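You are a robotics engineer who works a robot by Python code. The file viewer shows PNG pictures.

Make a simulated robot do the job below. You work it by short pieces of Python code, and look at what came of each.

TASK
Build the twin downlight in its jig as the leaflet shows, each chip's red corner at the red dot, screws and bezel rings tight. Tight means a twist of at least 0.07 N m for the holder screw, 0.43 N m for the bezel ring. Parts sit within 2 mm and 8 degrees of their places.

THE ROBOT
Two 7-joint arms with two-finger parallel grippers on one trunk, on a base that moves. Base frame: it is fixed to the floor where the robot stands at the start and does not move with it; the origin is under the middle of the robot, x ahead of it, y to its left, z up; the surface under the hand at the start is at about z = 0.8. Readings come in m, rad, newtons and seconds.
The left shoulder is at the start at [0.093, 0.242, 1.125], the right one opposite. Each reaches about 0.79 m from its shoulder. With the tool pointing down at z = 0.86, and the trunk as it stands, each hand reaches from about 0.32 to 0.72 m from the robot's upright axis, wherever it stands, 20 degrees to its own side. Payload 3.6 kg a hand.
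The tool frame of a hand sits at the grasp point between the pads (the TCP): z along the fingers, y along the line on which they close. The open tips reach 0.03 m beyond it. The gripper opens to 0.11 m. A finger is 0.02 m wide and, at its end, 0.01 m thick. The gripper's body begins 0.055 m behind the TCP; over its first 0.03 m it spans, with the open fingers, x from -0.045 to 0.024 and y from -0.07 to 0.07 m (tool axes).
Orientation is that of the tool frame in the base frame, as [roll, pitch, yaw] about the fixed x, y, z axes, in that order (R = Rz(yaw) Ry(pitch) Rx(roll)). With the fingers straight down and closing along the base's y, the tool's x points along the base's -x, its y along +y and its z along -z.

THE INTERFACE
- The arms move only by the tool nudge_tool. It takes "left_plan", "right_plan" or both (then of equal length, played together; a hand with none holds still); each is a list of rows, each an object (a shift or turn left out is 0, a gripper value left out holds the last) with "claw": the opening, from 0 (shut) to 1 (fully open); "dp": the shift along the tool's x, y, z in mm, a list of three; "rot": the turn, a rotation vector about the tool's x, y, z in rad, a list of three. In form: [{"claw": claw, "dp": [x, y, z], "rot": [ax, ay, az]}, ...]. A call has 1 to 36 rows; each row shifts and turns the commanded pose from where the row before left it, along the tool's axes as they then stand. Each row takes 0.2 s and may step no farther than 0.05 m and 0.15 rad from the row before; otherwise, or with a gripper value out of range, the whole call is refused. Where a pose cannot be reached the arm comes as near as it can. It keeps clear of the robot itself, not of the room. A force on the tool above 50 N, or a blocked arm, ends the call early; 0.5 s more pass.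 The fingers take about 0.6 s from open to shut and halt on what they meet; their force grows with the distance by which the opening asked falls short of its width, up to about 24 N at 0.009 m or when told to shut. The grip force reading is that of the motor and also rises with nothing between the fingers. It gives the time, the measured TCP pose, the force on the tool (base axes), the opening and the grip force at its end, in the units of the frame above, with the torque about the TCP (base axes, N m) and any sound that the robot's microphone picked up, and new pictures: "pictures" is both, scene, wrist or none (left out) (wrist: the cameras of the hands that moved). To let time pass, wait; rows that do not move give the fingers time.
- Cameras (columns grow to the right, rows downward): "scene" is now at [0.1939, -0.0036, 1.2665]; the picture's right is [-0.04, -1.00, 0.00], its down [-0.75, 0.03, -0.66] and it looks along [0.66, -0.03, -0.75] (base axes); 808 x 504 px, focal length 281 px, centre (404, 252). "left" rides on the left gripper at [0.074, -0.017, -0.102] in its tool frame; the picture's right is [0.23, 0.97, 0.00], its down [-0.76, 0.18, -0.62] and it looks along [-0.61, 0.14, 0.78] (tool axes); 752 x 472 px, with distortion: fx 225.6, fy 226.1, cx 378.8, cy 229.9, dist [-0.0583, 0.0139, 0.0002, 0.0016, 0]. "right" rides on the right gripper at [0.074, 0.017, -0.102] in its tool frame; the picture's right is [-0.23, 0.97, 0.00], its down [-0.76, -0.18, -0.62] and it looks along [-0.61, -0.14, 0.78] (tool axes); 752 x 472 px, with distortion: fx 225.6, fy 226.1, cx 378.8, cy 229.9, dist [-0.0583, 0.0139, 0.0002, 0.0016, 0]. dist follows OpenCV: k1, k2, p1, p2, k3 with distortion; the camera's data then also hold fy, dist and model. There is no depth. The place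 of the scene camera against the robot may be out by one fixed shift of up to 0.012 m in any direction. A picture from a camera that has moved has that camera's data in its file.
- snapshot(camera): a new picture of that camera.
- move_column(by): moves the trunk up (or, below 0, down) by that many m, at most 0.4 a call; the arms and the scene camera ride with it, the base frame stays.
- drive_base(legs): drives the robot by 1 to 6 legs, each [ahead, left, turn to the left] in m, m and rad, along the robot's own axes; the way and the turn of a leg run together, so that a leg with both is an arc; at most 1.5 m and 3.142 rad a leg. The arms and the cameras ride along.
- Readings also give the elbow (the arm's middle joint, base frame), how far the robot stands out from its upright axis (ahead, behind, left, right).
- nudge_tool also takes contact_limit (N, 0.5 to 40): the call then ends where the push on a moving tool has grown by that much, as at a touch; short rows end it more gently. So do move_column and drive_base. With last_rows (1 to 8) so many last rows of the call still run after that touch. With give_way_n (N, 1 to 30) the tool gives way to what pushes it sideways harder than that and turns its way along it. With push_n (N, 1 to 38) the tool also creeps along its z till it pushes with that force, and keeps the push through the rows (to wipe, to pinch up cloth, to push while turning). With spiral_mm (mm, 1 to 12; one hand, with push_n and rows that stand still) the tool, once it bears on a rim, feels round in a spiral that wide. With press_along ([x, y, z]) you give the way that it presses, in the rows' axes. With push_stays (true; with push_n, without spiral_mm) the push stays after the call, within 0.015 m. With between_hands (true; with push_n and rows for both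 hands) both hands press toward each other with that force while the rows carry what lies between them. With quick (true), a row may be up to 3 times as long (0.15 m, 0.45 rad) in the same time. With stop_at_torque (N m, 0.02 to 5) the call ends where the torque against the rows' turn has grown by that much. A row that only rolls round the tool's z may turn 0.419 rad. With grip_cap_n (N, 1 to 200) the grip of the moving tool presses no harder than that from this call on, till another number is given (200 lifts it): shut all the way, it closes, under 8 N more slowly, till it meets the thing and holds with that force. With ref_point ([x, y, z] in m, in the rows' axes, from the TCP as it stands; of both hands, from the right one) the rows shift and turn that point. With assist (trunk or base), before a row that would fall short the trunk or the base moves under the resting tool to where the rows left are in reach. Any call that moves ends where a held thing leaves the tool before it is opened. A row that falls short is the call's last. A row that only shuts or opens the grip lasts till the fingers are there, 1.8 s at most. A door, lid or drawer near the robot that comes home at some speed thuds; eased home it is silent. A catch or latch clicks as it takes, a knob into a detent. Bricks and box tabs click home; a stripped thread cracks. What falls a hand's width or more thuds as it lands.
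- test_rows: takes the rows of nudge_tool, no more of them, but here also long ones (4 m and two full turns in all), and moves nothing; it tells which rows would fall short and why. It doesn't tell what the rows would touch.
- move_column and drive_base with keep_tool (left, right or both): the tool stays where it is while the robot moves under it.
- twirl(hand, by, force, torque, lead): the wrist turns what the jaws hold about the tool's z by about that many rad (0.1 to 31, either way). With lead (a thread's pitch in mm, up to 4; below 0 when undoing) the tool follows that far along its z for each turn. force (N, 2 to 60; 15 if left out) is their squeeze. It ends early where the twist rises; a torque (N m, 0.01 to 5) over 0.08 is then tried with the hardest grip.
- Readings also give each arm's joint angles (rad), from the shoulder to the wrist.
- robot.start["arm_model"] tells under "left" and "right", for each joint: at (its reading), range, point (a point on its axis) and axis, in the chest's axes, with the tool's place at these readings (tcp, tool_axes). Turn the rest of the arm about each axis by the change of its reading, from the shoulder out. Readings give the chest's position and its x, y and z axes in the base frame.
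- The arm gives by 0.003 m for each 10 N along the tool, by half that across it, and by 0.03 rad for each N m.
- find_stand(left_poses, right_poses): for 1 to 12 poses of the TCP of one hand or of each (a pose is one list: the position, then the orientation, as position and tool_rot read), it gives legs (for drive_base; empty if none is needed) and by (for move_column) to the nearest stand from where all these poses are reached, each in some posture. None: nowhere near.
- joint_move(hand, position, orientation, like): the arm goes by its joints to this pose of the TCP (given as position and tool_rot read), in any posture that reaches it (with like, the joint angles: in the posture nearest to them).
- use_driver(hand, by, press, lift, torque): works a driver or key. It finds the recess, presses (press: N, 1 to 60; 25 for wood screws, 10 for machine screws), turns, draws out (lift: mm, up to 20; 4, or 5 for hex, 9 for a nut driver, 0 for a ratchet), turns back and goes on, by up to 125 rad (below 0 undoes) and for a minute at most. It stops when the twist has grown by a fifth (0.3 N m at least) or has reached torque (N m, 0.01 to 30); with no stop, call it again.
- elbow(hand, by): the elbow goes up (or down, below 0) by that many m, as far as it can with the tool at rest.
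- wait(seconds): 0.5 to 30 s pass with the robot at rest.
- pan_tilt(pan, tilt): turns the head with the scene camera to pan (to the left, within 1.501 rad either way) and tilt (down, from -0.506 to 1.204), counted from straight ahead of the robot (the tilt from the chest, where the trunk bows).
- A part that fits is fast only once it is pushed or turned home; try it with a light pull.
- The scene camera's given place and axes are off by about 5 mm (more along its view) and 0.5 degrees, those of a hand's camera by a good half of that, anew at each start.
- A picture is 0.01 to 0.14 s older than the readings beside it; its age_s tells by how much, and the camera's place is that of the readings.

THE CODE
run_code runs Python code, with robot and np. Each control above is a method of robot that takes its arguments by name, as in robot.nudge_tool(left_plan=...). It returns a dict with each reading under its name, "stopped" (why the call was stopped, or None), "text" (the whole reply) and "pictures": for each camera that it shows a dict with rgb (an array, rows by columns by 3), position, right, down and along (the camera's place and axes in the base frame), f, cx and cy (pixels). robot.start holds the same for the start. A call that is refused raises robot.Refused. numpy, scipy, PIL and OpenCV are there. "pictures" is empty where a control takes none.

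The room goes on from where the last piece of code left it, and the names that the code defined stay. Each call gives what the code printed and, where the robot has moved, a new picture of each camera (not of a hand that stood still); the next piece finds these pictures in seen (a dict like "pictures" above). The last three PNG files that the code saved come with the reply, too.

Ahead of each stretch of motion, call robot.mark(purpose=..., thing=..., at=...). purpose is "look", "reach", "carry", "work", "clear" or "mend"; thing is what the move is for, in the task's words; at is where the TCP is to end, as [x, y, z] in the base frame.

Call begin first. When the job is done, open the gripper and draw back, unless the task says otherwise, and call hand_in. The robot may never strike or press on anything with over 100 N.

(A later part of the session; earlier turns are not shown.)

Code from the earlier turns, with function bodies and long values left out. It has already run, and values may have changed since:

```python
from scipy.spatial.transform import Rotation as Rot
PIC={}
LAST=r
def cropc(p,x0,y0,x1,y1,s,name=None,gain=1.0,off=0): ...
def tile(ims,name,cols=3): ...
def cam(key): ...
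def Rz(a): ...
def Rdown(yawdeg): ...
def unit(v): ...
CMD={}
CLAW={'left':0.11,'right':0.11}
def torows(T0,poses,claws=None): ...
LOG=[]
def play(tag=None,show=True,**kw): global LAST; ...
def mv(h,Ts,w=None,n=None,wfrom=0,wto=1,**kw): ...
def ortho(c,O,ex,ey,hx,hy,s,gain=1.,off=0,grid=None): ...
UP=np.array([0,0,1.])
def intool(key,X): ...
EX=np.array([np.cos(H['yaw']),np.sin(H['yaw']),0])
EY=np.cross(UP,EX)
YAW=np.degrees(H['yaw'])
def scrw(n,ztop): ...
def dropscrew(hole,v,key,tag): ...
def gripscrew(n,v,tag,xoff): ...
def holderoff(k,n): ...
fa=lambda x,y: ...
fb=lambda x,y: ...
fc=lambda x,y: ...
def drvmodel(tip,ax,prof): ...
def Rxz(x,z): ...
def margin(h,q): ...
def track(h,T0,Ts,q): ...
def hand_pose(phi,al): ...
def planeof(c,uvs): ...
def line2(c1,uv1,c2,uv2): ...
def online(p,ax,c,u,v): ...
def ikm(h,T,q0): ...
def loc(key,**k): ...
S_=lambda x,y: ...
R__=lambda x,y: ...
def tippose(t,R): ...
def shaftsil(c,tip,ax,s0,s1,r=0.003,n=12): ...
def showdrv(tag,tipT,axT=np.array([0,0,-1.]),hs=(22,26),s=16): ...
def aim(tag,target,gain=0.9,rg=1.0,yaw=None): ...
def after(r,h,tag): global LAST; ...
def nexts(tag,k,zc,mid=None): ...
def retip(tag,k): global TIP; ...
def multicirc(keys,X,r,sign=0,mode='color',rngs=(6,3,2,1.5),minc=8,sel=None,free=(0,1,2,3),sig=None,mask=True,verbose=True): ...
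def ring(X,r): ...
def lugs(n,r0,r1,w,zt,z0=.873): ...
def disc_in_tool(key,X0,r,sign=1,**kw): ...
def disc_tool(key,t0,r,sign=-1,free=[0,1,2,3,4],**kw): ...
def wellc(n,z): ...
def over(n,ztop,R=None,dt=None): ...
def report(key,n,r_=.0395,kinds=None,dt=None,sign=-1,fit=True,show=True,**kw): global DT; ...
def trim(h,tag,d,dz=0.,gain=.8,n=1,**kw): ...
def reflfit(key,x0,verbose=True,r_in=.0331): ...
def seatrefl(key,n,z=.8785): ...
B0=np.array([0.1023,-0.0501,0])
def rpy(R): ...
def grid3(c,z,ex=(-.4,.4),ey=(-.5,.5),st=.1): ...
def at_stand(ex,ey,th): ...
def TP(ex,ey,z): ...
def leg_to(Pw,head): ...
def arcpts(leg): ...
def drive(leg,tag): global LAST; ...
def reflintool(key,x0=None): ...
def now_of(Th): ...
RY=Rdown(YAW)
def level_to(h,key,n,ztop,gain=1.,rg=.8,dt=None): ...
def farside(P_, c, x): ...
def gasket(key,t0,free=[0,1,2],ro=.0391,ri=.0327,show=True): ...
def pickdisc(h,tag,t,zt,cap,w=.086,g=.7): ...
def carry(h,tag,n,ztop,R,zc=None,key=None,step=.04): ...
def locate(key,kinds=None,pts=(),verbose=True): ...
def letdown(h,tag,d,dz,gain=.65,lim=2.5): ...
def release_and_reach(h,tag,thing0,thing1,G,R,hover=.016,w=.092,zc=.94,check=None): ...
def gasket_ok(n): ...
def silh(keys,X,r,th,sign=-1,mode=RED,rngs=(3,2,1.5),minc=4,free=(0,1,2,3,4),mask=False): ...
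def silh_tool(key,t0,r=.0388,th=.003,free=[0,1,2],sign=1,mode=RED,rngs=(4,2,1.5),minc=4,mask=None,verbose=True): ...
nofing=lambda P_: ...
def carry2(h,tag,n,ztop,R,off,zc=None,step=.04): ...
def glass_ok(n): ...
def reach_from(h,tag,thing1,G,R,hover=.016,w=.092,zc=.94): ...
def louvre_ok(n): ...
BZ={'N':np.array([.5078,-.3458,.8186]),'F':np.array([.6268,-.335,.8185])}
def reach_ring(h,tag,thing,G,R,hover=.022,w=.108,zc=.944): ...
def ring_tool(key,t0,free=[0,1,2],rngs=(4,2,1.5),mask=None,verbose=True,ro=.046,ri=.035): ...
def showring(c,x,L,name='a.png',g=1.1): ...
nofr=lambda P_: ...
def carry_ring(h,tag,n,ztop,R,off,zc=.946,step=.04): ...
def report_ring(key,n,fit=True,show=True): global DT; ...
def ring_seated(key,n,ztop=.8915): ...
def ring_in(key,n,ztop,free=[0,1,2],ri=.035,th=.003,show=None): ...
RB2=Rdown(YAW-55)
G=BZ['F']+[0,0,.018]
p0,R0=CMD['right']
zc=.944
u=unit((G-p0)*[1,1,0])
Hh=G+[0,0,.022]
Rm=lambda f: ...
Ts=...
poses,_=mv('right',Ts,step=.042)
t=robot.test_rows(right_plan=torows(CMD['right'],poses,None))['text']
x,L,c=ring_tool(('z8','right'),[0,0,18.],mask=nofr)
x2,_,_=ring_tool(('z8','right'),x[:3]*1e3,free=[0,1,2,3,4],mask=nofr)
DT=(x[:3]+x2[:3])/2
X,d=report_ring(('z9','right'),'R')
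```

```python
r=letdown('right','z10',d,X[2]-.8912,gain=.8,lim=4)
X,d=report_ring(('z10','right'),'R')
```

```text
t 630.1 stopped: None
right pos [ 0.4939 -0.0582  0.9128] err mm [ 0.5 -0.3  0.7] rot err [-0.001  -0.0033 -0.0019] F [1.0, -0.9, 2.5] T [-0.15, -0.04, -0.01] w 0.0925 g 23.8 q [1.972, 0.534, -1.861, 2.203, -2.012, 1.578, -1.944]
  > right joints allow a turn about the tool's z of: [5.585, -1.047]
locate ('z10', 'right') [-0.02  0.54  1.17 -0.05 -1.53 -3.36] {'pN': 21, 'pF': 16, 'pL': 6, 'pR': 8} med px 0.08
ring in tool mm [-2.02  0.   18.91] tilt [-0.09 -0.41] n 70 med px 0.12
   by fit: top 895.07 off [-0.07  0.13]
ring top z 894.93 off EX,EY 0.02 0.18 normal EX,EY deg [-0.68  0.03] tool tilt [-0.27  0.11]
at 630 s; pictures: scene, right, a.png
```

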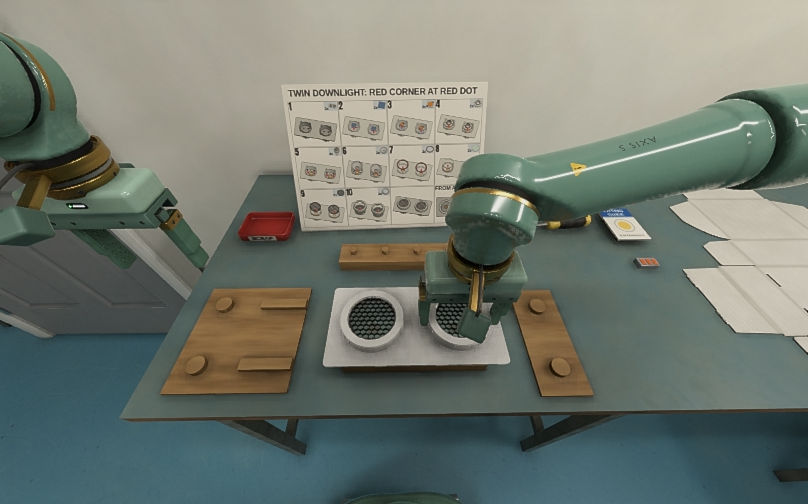

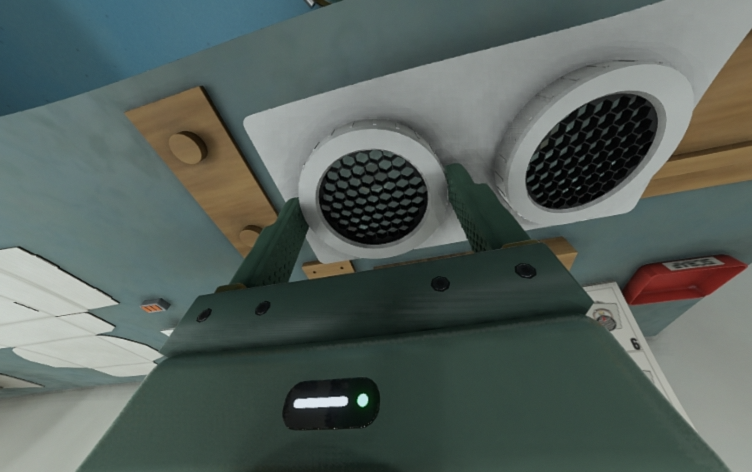

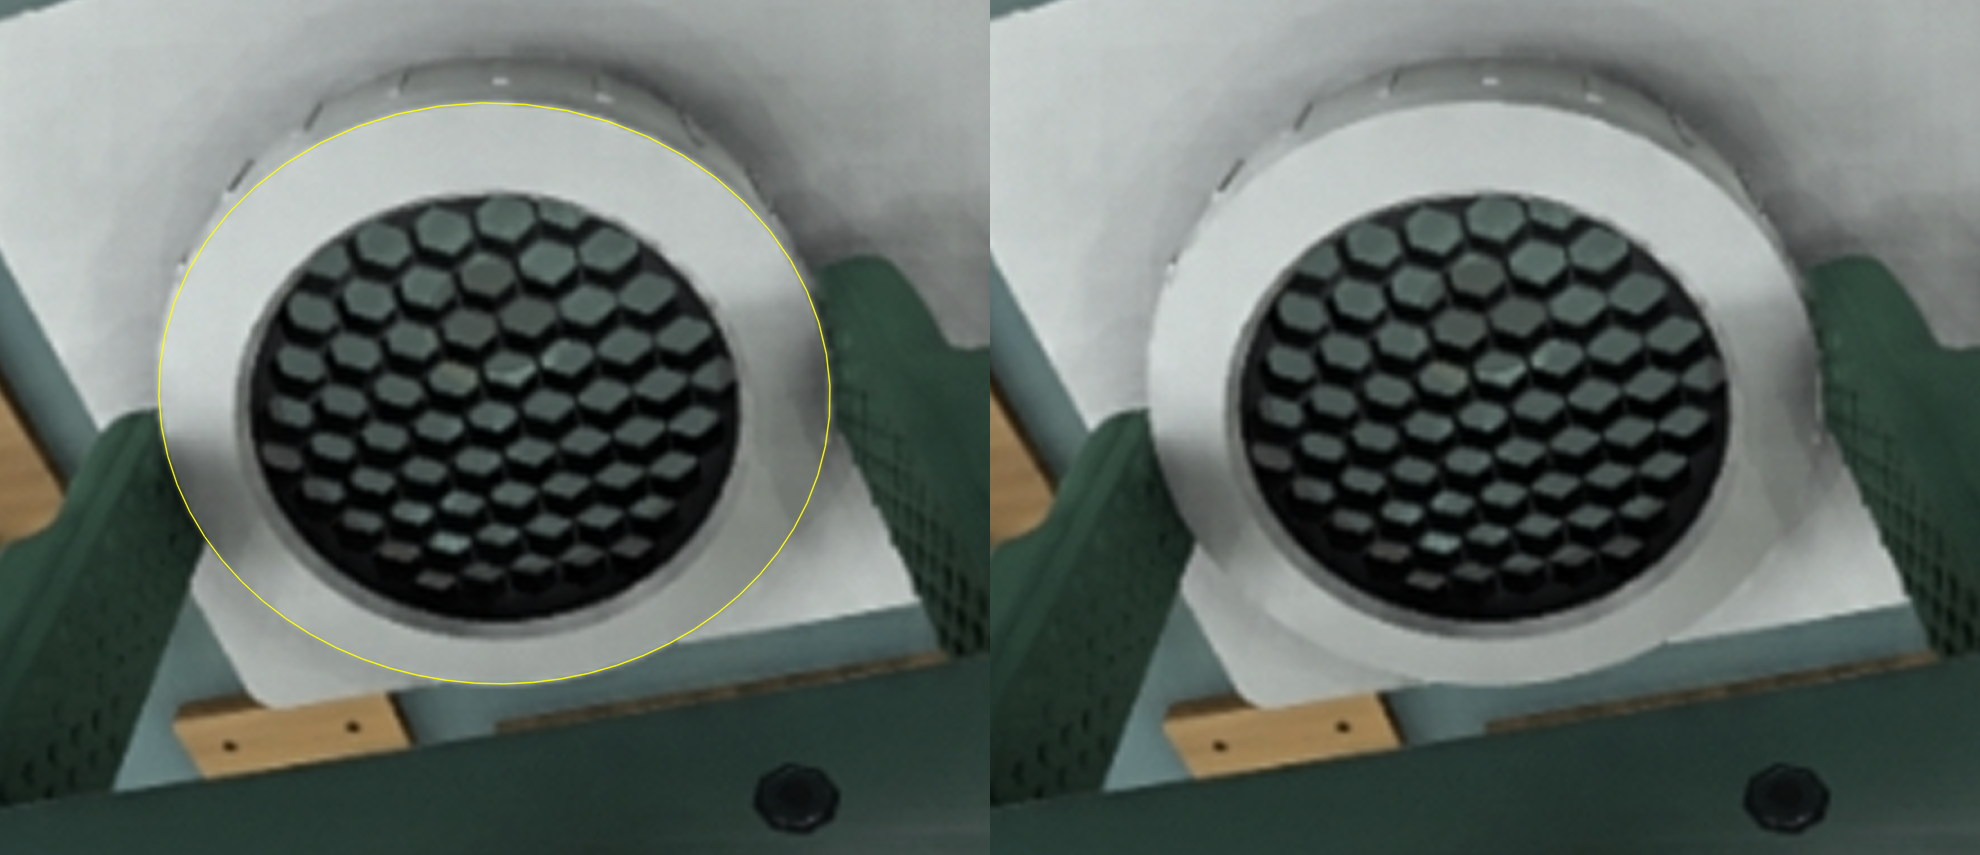

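```python
robot.mark(purpose='work',thing='bezel ring 2',at=[float(a) for a in CMD['right'][0]-[0,0,.003]])
rows=[{'dp':[0,0,0],'rot':[0,0,a]} for a in [.08]+[.147]*33+[.08]]
t=robot.test_rows(right_plan=rows)['text'];print(t)
if t.startswith('every row'):
    r=robot.nudge_tool(right_plan=rows,ref_point=[float(DT[0]),0.,float(DT[2])],push_n=4,stop_at_torque=.3)
    after(r,'right','z11')
    X,d=report_ring(('z11','right'),'R')
```

```text
every row is in reach
t 637.7 stopped: stopped in row 35 (right hand): the torque grew by the amount asked; the commanded pose is now the measured one
right pos [ 0.4965 -0.0597  0.9104] err mm [0. 0. 0.] rot err [0. 0. 0.] F [2.0, 1.4, -2.5] T [0.02, -0.08, -0.17] w 0.0924 g 23.6 q [1.36, 0.524, -1.227, 2.194, -2.714, 2.41, 2.443]
  > right joints allow a turn about the tool's z of: [0.698, -5.934]
  > stopped in row 35 (right hand): the torque grew by the amount asked; the commanded pose is now the measured one
locate ('z11', 'right') [ 1.2   0.07 -0.11  0.02 -0.33  4.96] {'pN': 7, 'pF': 8, 'pR': 10} med px 0.04
ring in tool mm [-1.88  0.06 18.46] tilt [-0.05  0.01] n 60 med px 0.15
   by fit: top 892.04 off [0.07 0.23]
ring top z 891.45 off EX,EY 0.13 0.45 normal EX,EY deg [0.14 0.39] tool tilt [0.09 0.4 ]
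at 638 s; pictures: scene, right, a.png
```

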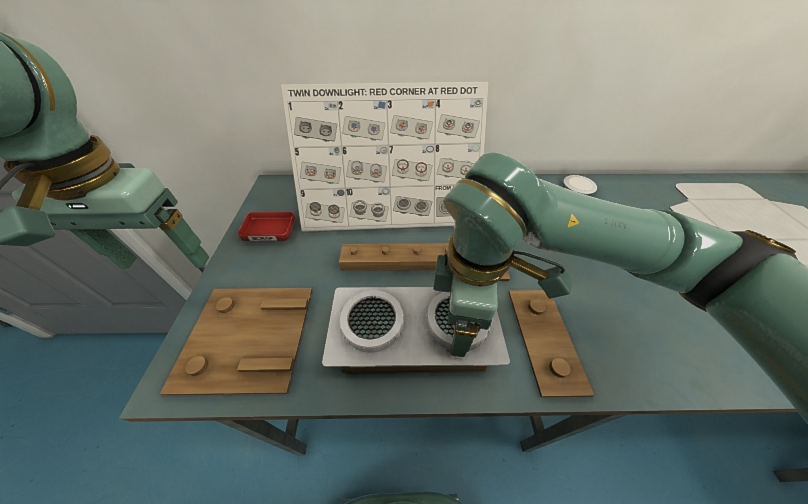

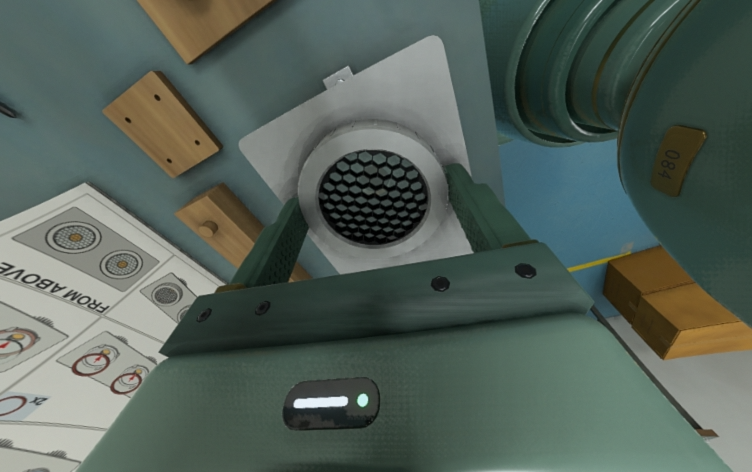

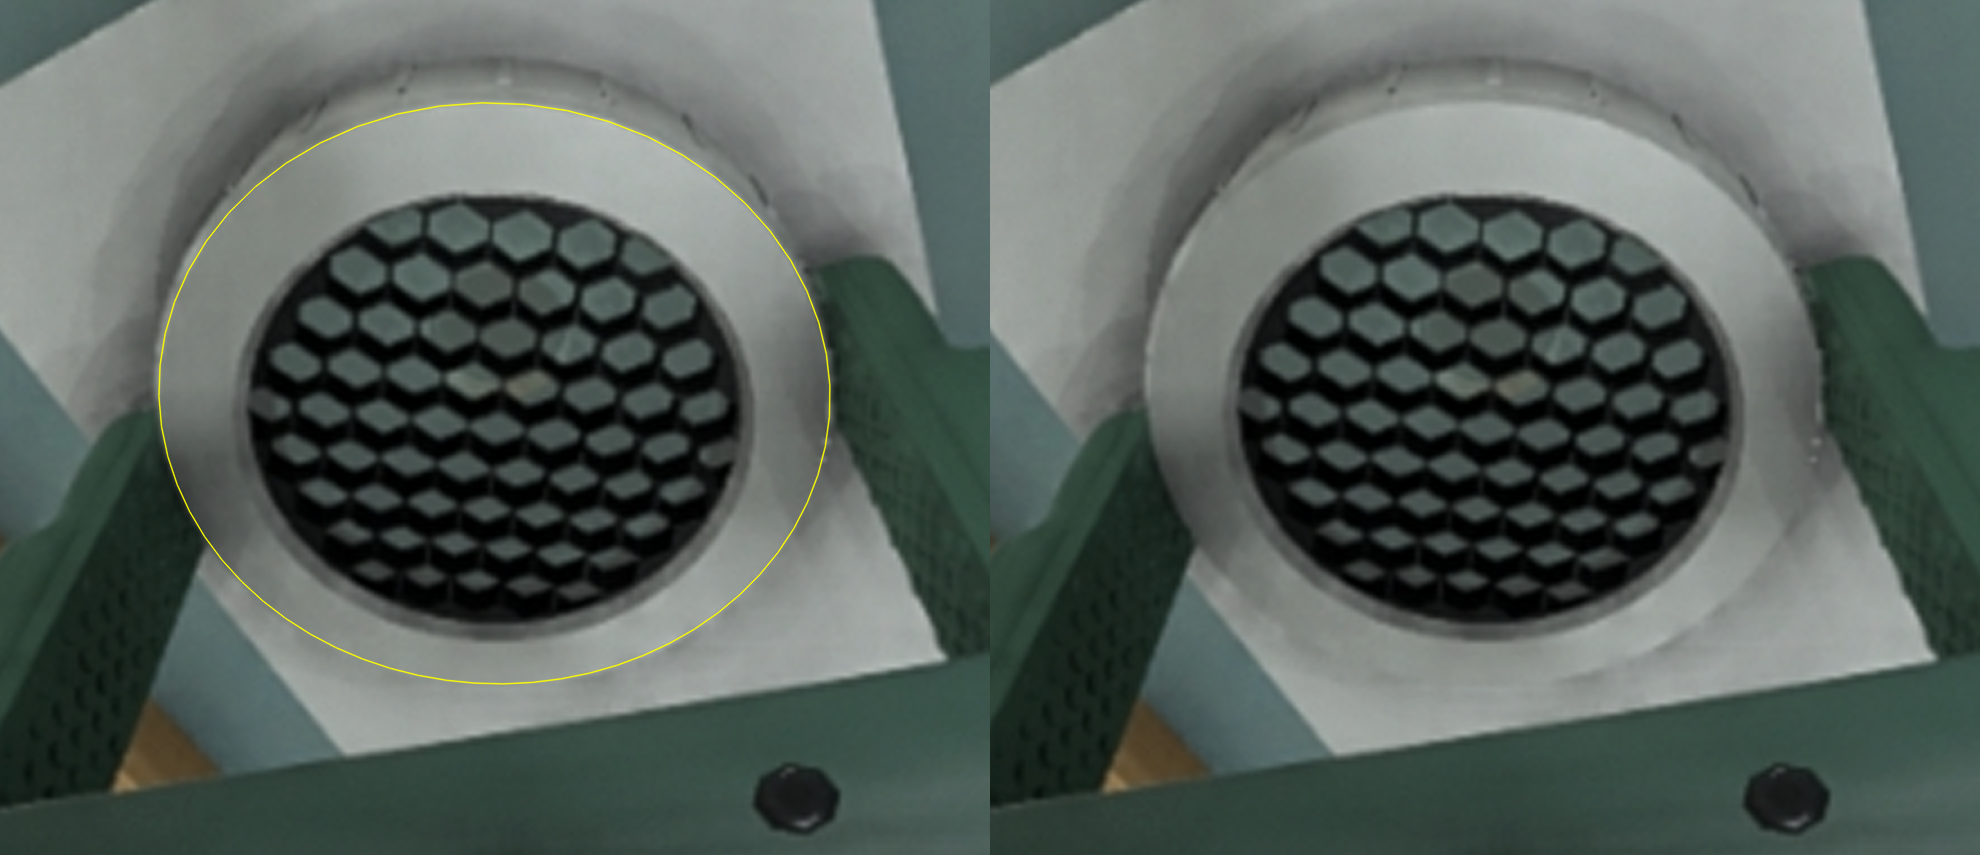

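```python
REF=[-.0019,0.,.0186]
def snug(a,n,lim,tag):
    rows=[{'dp':[0,0,0],'rot':[0,0,a/n]} for _ in range(n)]
    r=robot.nudge_tool(right_plan=rows,ref_point=REF,stop_at_torque=lim)
    after(r,'right',tag)
    print([l for l in r['text'].split('\n') if 'sound' in l.lower() or 'crack' in l.lower() or 'click' in l.lower()])
    return r
print(LAST['right_tool_rot'])
r=snug(.05,5,.72,'z12');print(r['right_tool_rot'],r['right_wrist_torque'])
```

```text
[3.141, -0.008, -1.57]
t 639.2 stopped: stopped in row 5 (right hand): the torque grew by the amount asked; the commanded pose is now the measured one
right pos [ 0.4965 -0.0598  0.9104] err mm [0. 0. 0.] rot err [0. 0. 0.] F [2.8, 0.3, -1.2] T [-0.03, -0.06, 0.04] w 0.0924 g 23.9 q [1.417, 0.541, -1.288, 2.196, -2.615, 2.307, 2.536]
  > right joints allow a turn about the tool's z of: [0.698, -5.934]
  > stopped in row 5 (right hand): the torque grew by the amount asked; the commanded pose is now the measured one
[]
[-3.14, -0.005, -1.577] [-0.03, -0.06, 0.04]
at 639 s; pictures: scene
```

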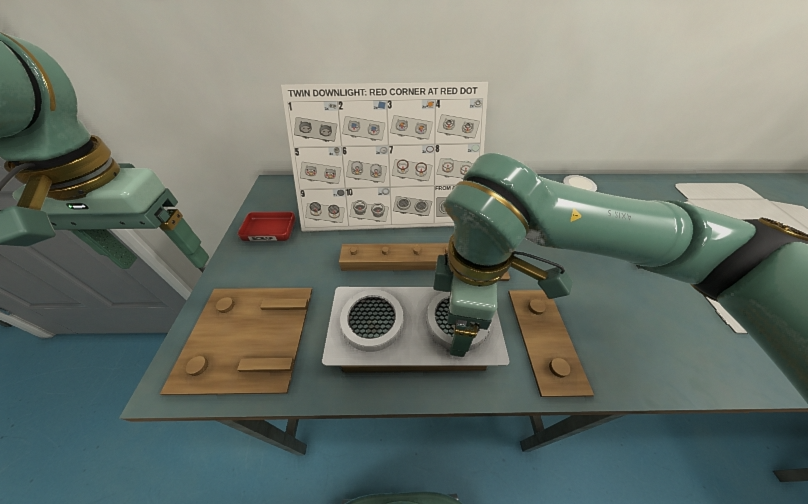

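```python
print([l for l in LOG[-2][2]['text'].split('\n')[-4:]])
rows=[{'dp':[0,0,0],'rot':[0,0,.007]} for _ in range(3)]+[{'dp':[0,0,0]} for _ in range(2)]
r=robot.nudge_tool(right_plan=rows,ref_point=REF,stop_at_torque=.75)
after(r,'right','z13');print(r['right_tool_rot'],r['right_wrist_torque']);print(r['text'].split('\n')[-4:])
```

```text
['chest position: [0.1717, -0.0302, 1.1285]', 'chest axes: [[0.9558, 0.2117, -0.2042], [-0.2163, 0.9763, -0.0001], [0.1993, 0.0442, 0.9789]]', 'head pan, tilt: [-0.042, 0.85]', 'stopped in row 35 (right hand): the torque grew by the amount asked; the commanded pose is now the measured one']
t 640.7 stopped: None
right pos [ 0.4965 -0.0598  0.9104] err mm [0. 0. 0.] rot err [0. 0. 0.] F [1.6, -0.1, -0.7] T [0.03, -0.03, 0.54] w 0.0924 g 23.3 q [1.417, 0.539, -1.288, 2.194, -2.616, 2.307, 2.536]
  > right joints allow a turn about the tool's z of: [0.524, -6.109]
[-3.14, -0.005, -1.577] [0.03, -0.03, 0.54]
['stands out: [0.49, 0.326, 0.584, 0.445]', 'chest position: [0.1717, -0.0303, 1.1287]', 'chest axes: [[0.9558, 0.2117, -0.2039], [-0.2163, 0.9763, 0.0], [0.1991, 0.0441, 0.979]]', 'head pan, tilt: [-0.042, 0.85]']
at 641 s; pictures: scene
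```

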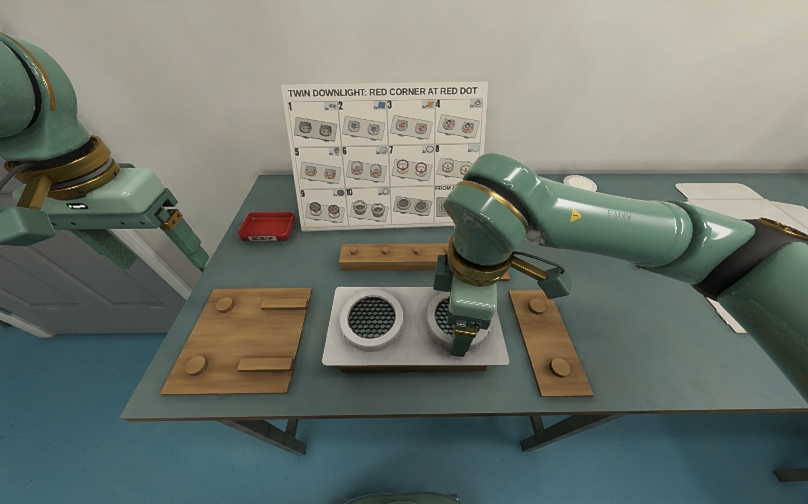

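```python
p0,R0=CMD['right'];CLAW['right']=0.
END=TP(.42,-.27,.99)
Re=Rz(np.radians(45))@R0;Rm=lambda f:Rz(np.radians(45*f))@R0
poses,_=mv('right',[(p0+[0,0,.022],R0),(p0+[0,0,.05]-EY*.025,Rm(.15)),(END,Re)],step=.042)
print(np.round([(p-B0)@np.c_[EX,EY,UP] for p,R_ in poses],3).tolist())
t=robot.test_rows(right_plan=torows(CMD['right'],poses,None))['text'];print(t)
if t.startswith('every row'):
    robot.mark(purpose='clear',thing='bezel ring 2',at=[float(a) for a in END])
    r=play('z14',right=([(p0,R0)],[.11]),grip_cap_n=200)
    if r['right_gripper_width']>.105:
        r=play('z15',right=(poses,None))
    ring_in(('z14','right'),'R',.892,free=[2]);ring_in(('z14','right'),'R',.892)
    X=ring_seated(('z14','right'),'R',.892)
```

```text
[[0.385, -0.087, 0.937], [0.385, -0.118, 0.963], [0.388, -0.149, 0.974], [0.394, -0.181, 0.982], [0.403, -0.215, 0.987], [0.414, -0.251, 0.99], [0.42, -0.27, 0.99]]
every row is in reach
t 641.5 stopped: None
right pos [ 0.4962 -0.0597  0.9106] err mm [-0.3  0.1  0.2] rot err [-0.003   0.0012 -0.016 ] F [0.8, -0.1, 0.1] T [-0.01, -0.01, -0.02] w 0.1098 g 0.1 q [1.415, 0.539, -1.285, 2.194, -2.618, 2.313, 2.55]
  > right joints allow a turn about the tool's z of: [0.524, -6.109]
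t 643.4 stopped: None
right pos [ 0.5614 -0.2359  0.9913] err mm [-5.3 -2.5  1.3] rot err [ 0.0029  0.0056 -0.0204] F [-0.3, 0.6, -0.2] T [-0.01, 0.03, 0.0] w 0.1098 g 0.0 q [1.735, 1.152, -1.33, 2.197, -2.224, 2.173, 1.319]
  > right joints allow a turn about the tool's z of: [2.094, -4.363]
('z14', 'right') opening [  0.    0.  893.2] tilt [0. 0.] n 64
('z14', 'right') opening [ -0.68  -1.33 894.65] tilt [0. 0.] n 90
locate ('z14', 'right') [ 1.18 -0.14 -0.45 -0.16 -0.23 12.41] {'pN': 6, 'pF': 9, 'pR': 10} med px 0.04
ring in tool mm [-1.99 -0.57 19.16] tilt [0. 0.] n 54 med px 0.14
ring in tool mm [-1.94 -0.55 19.06] tilt [-0.05  0.21] n 54 med px 0.12
ring: off [  0.19   0.22 891.82] [  0.17   0.18 891.92] tilt [0.22 0.55] TCP z 910.99
at 643 s; pictures: scene, right, a.png
```

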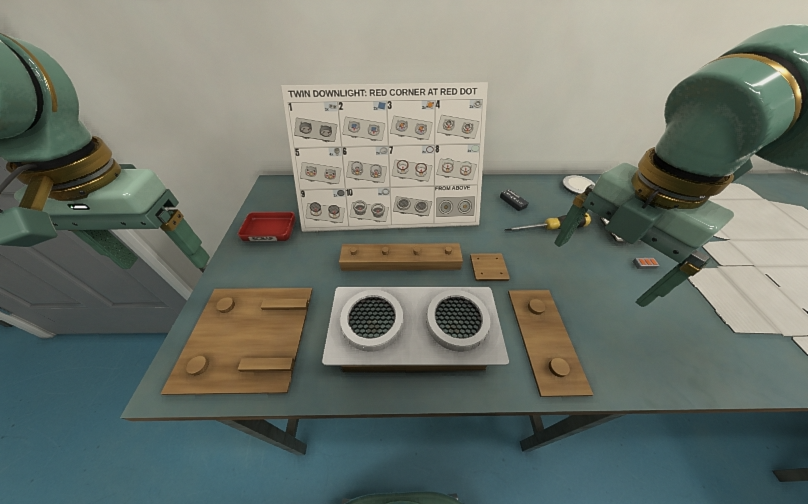

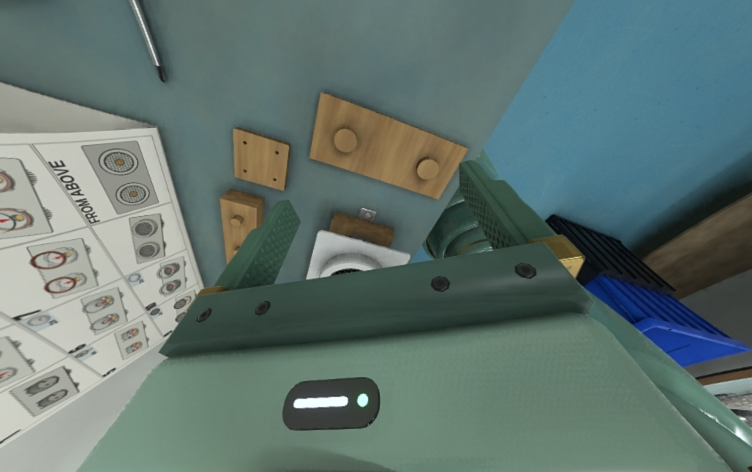

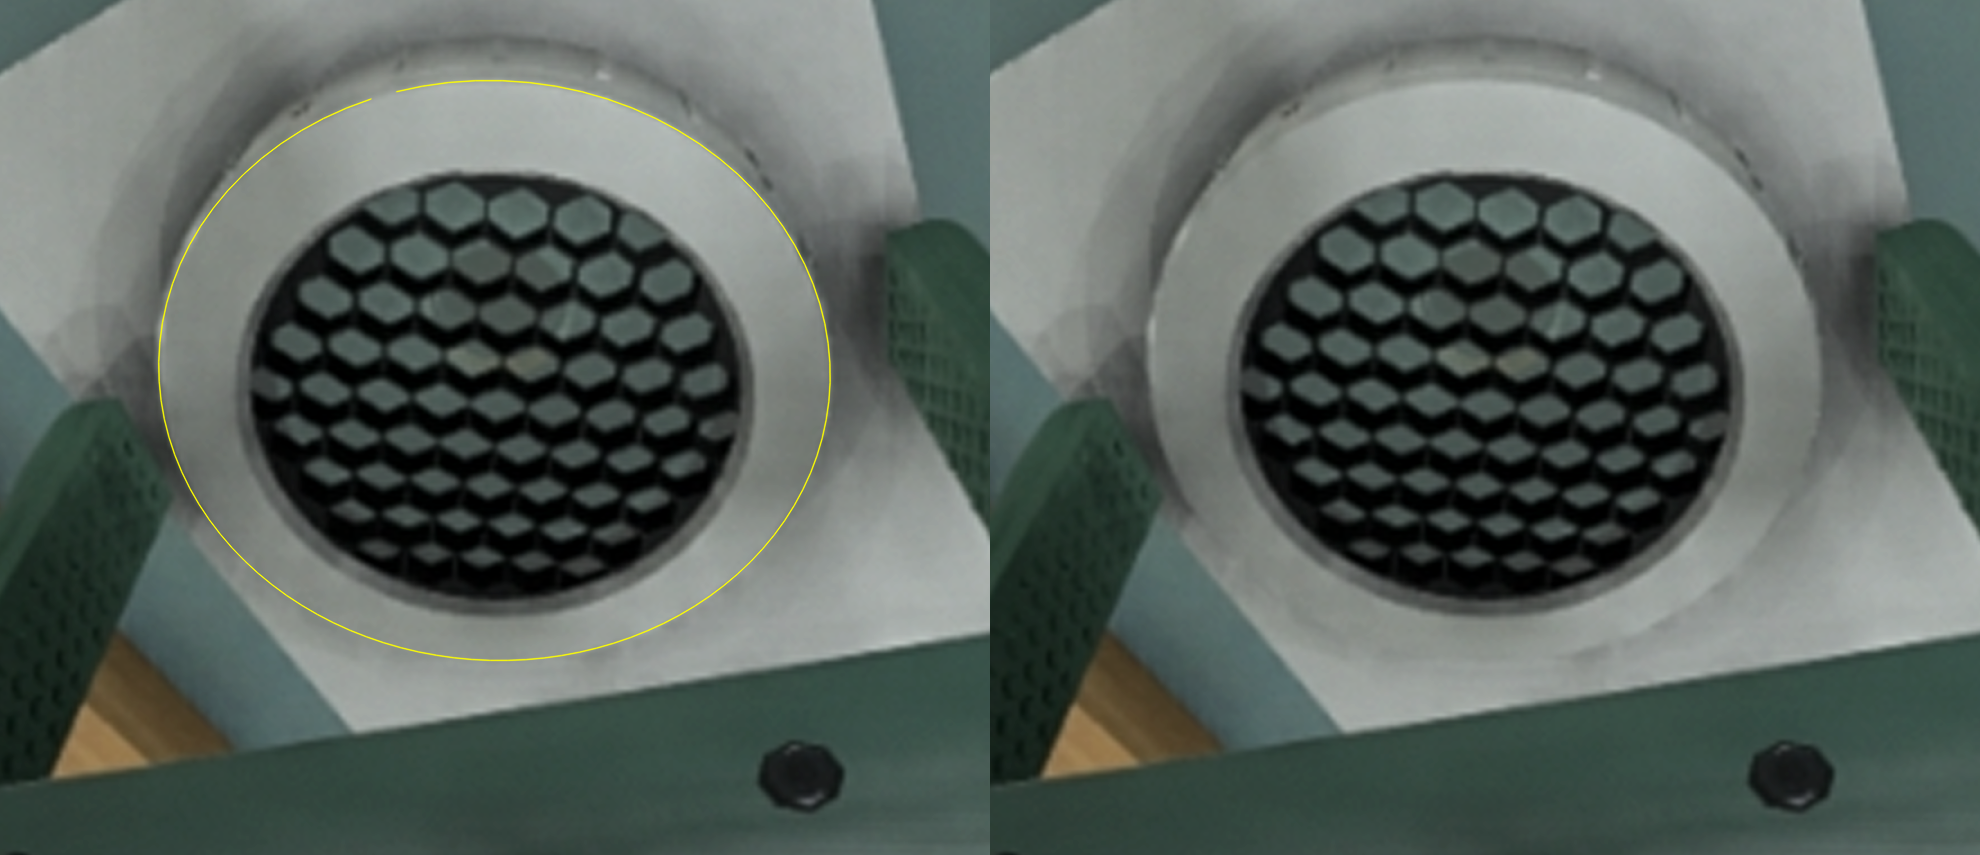

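```python
import re
snd=[(t,l) for t,C,r_ in LOG for l in r_['text'].split('\n') if re.search('sound|thud|crack|heard|click|left the',l,re.I)]
print(len(LOG),snd)
sc=[k for k in PIC if k[1]=='scene'];print(sc[:8])
c=cam(('z15','scene'))
def ov(k): return ortho(cam(k),TP(.56,-.12,.804),EX,EY,300,560,.85)
first=[k for k in sc if k[0].startswith('a')][:3] or sc[:1]
print(first)
tile([ov(sc[1]),ov(('z15','scene'))],'a.png',2)
tile([ortho(c,wellc('L',.889)/2+wellc('R',.889)/2,EX,EY,80,140,3.4,gain=1.2),cropc(cam(('z15','right')),60,130,190,270,4,gain=1.1)],'b.png',2)
```

```text
178 []
[('start', 'scene'), ('A', 'scene'), ('p1', 'scene'), ('p2', 'scene'), ('p3', 'scene'), ('p4', 'scene'), ('p5', 'scene'), ('p6', 'scene')]
[('start', 'scene')]
at 643 s; pictures: a.png, b.png
```

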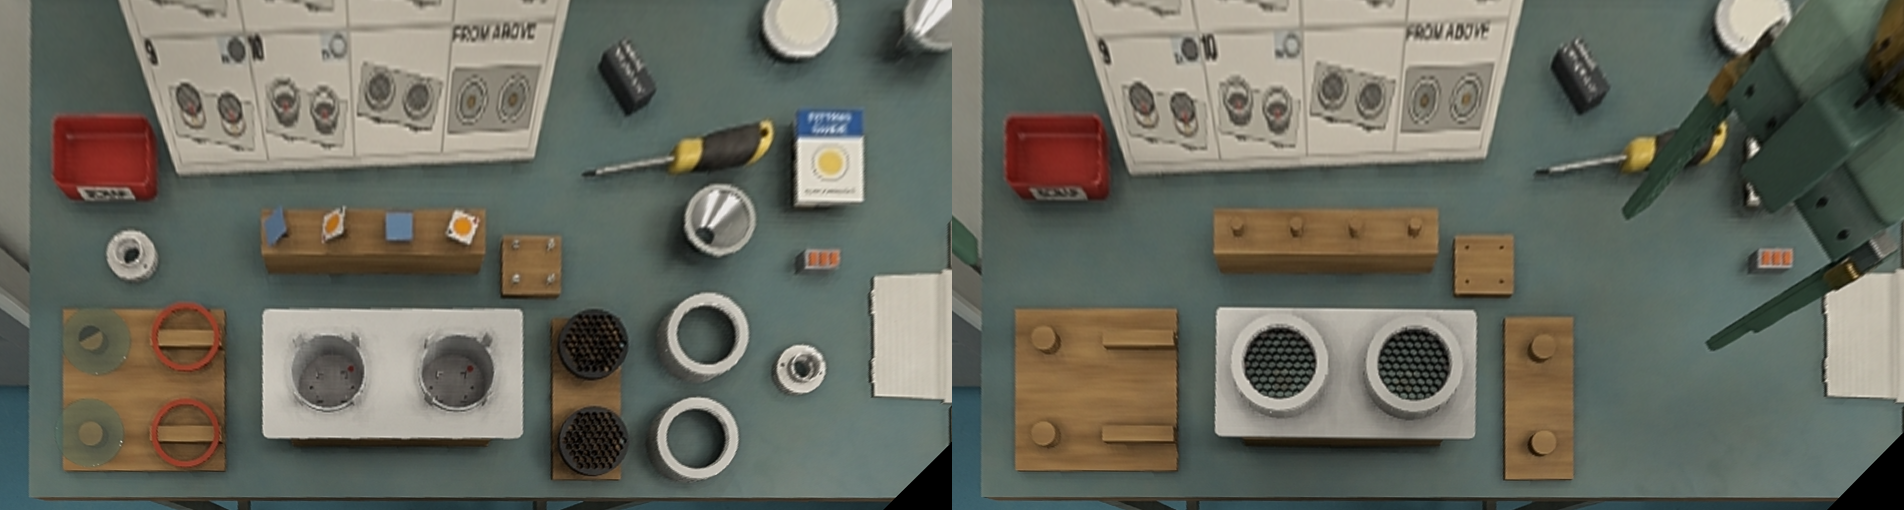

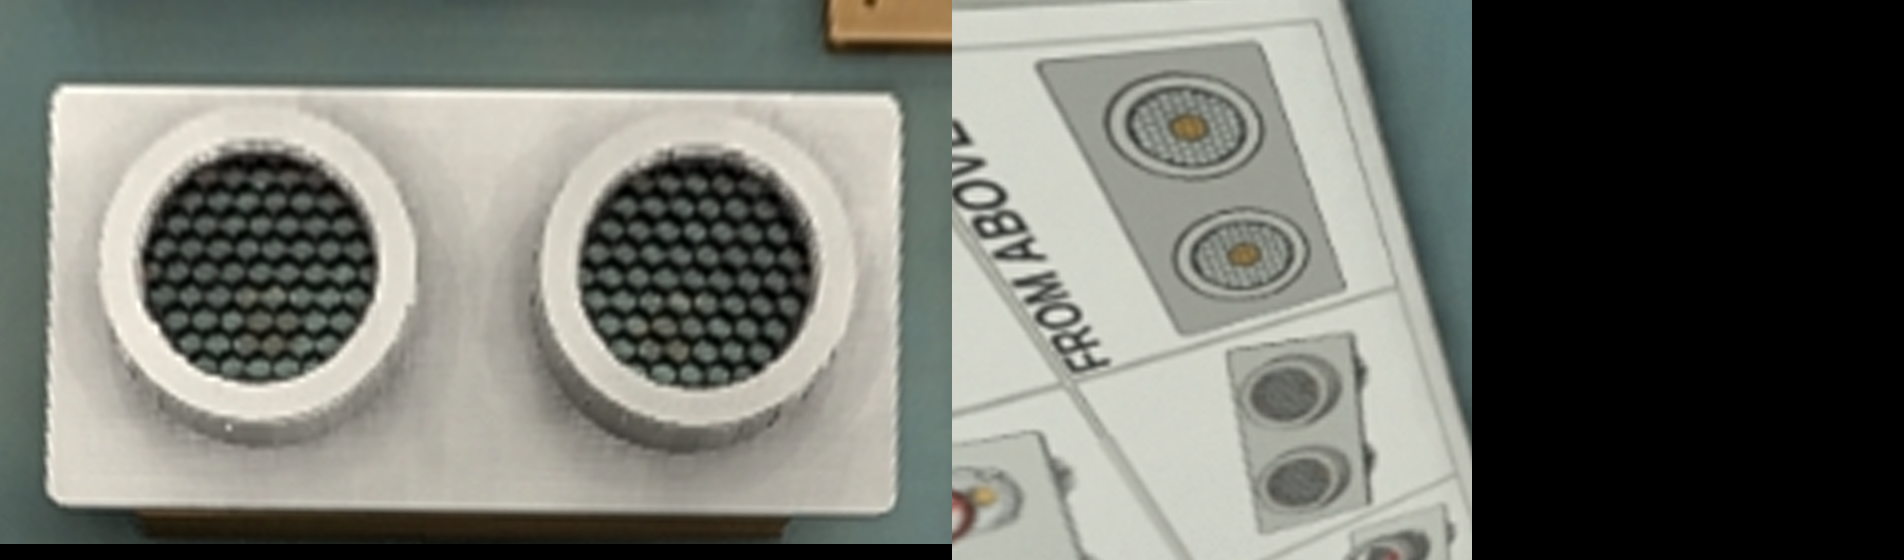

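Request:
hand_in()

```text
Handed in.
```

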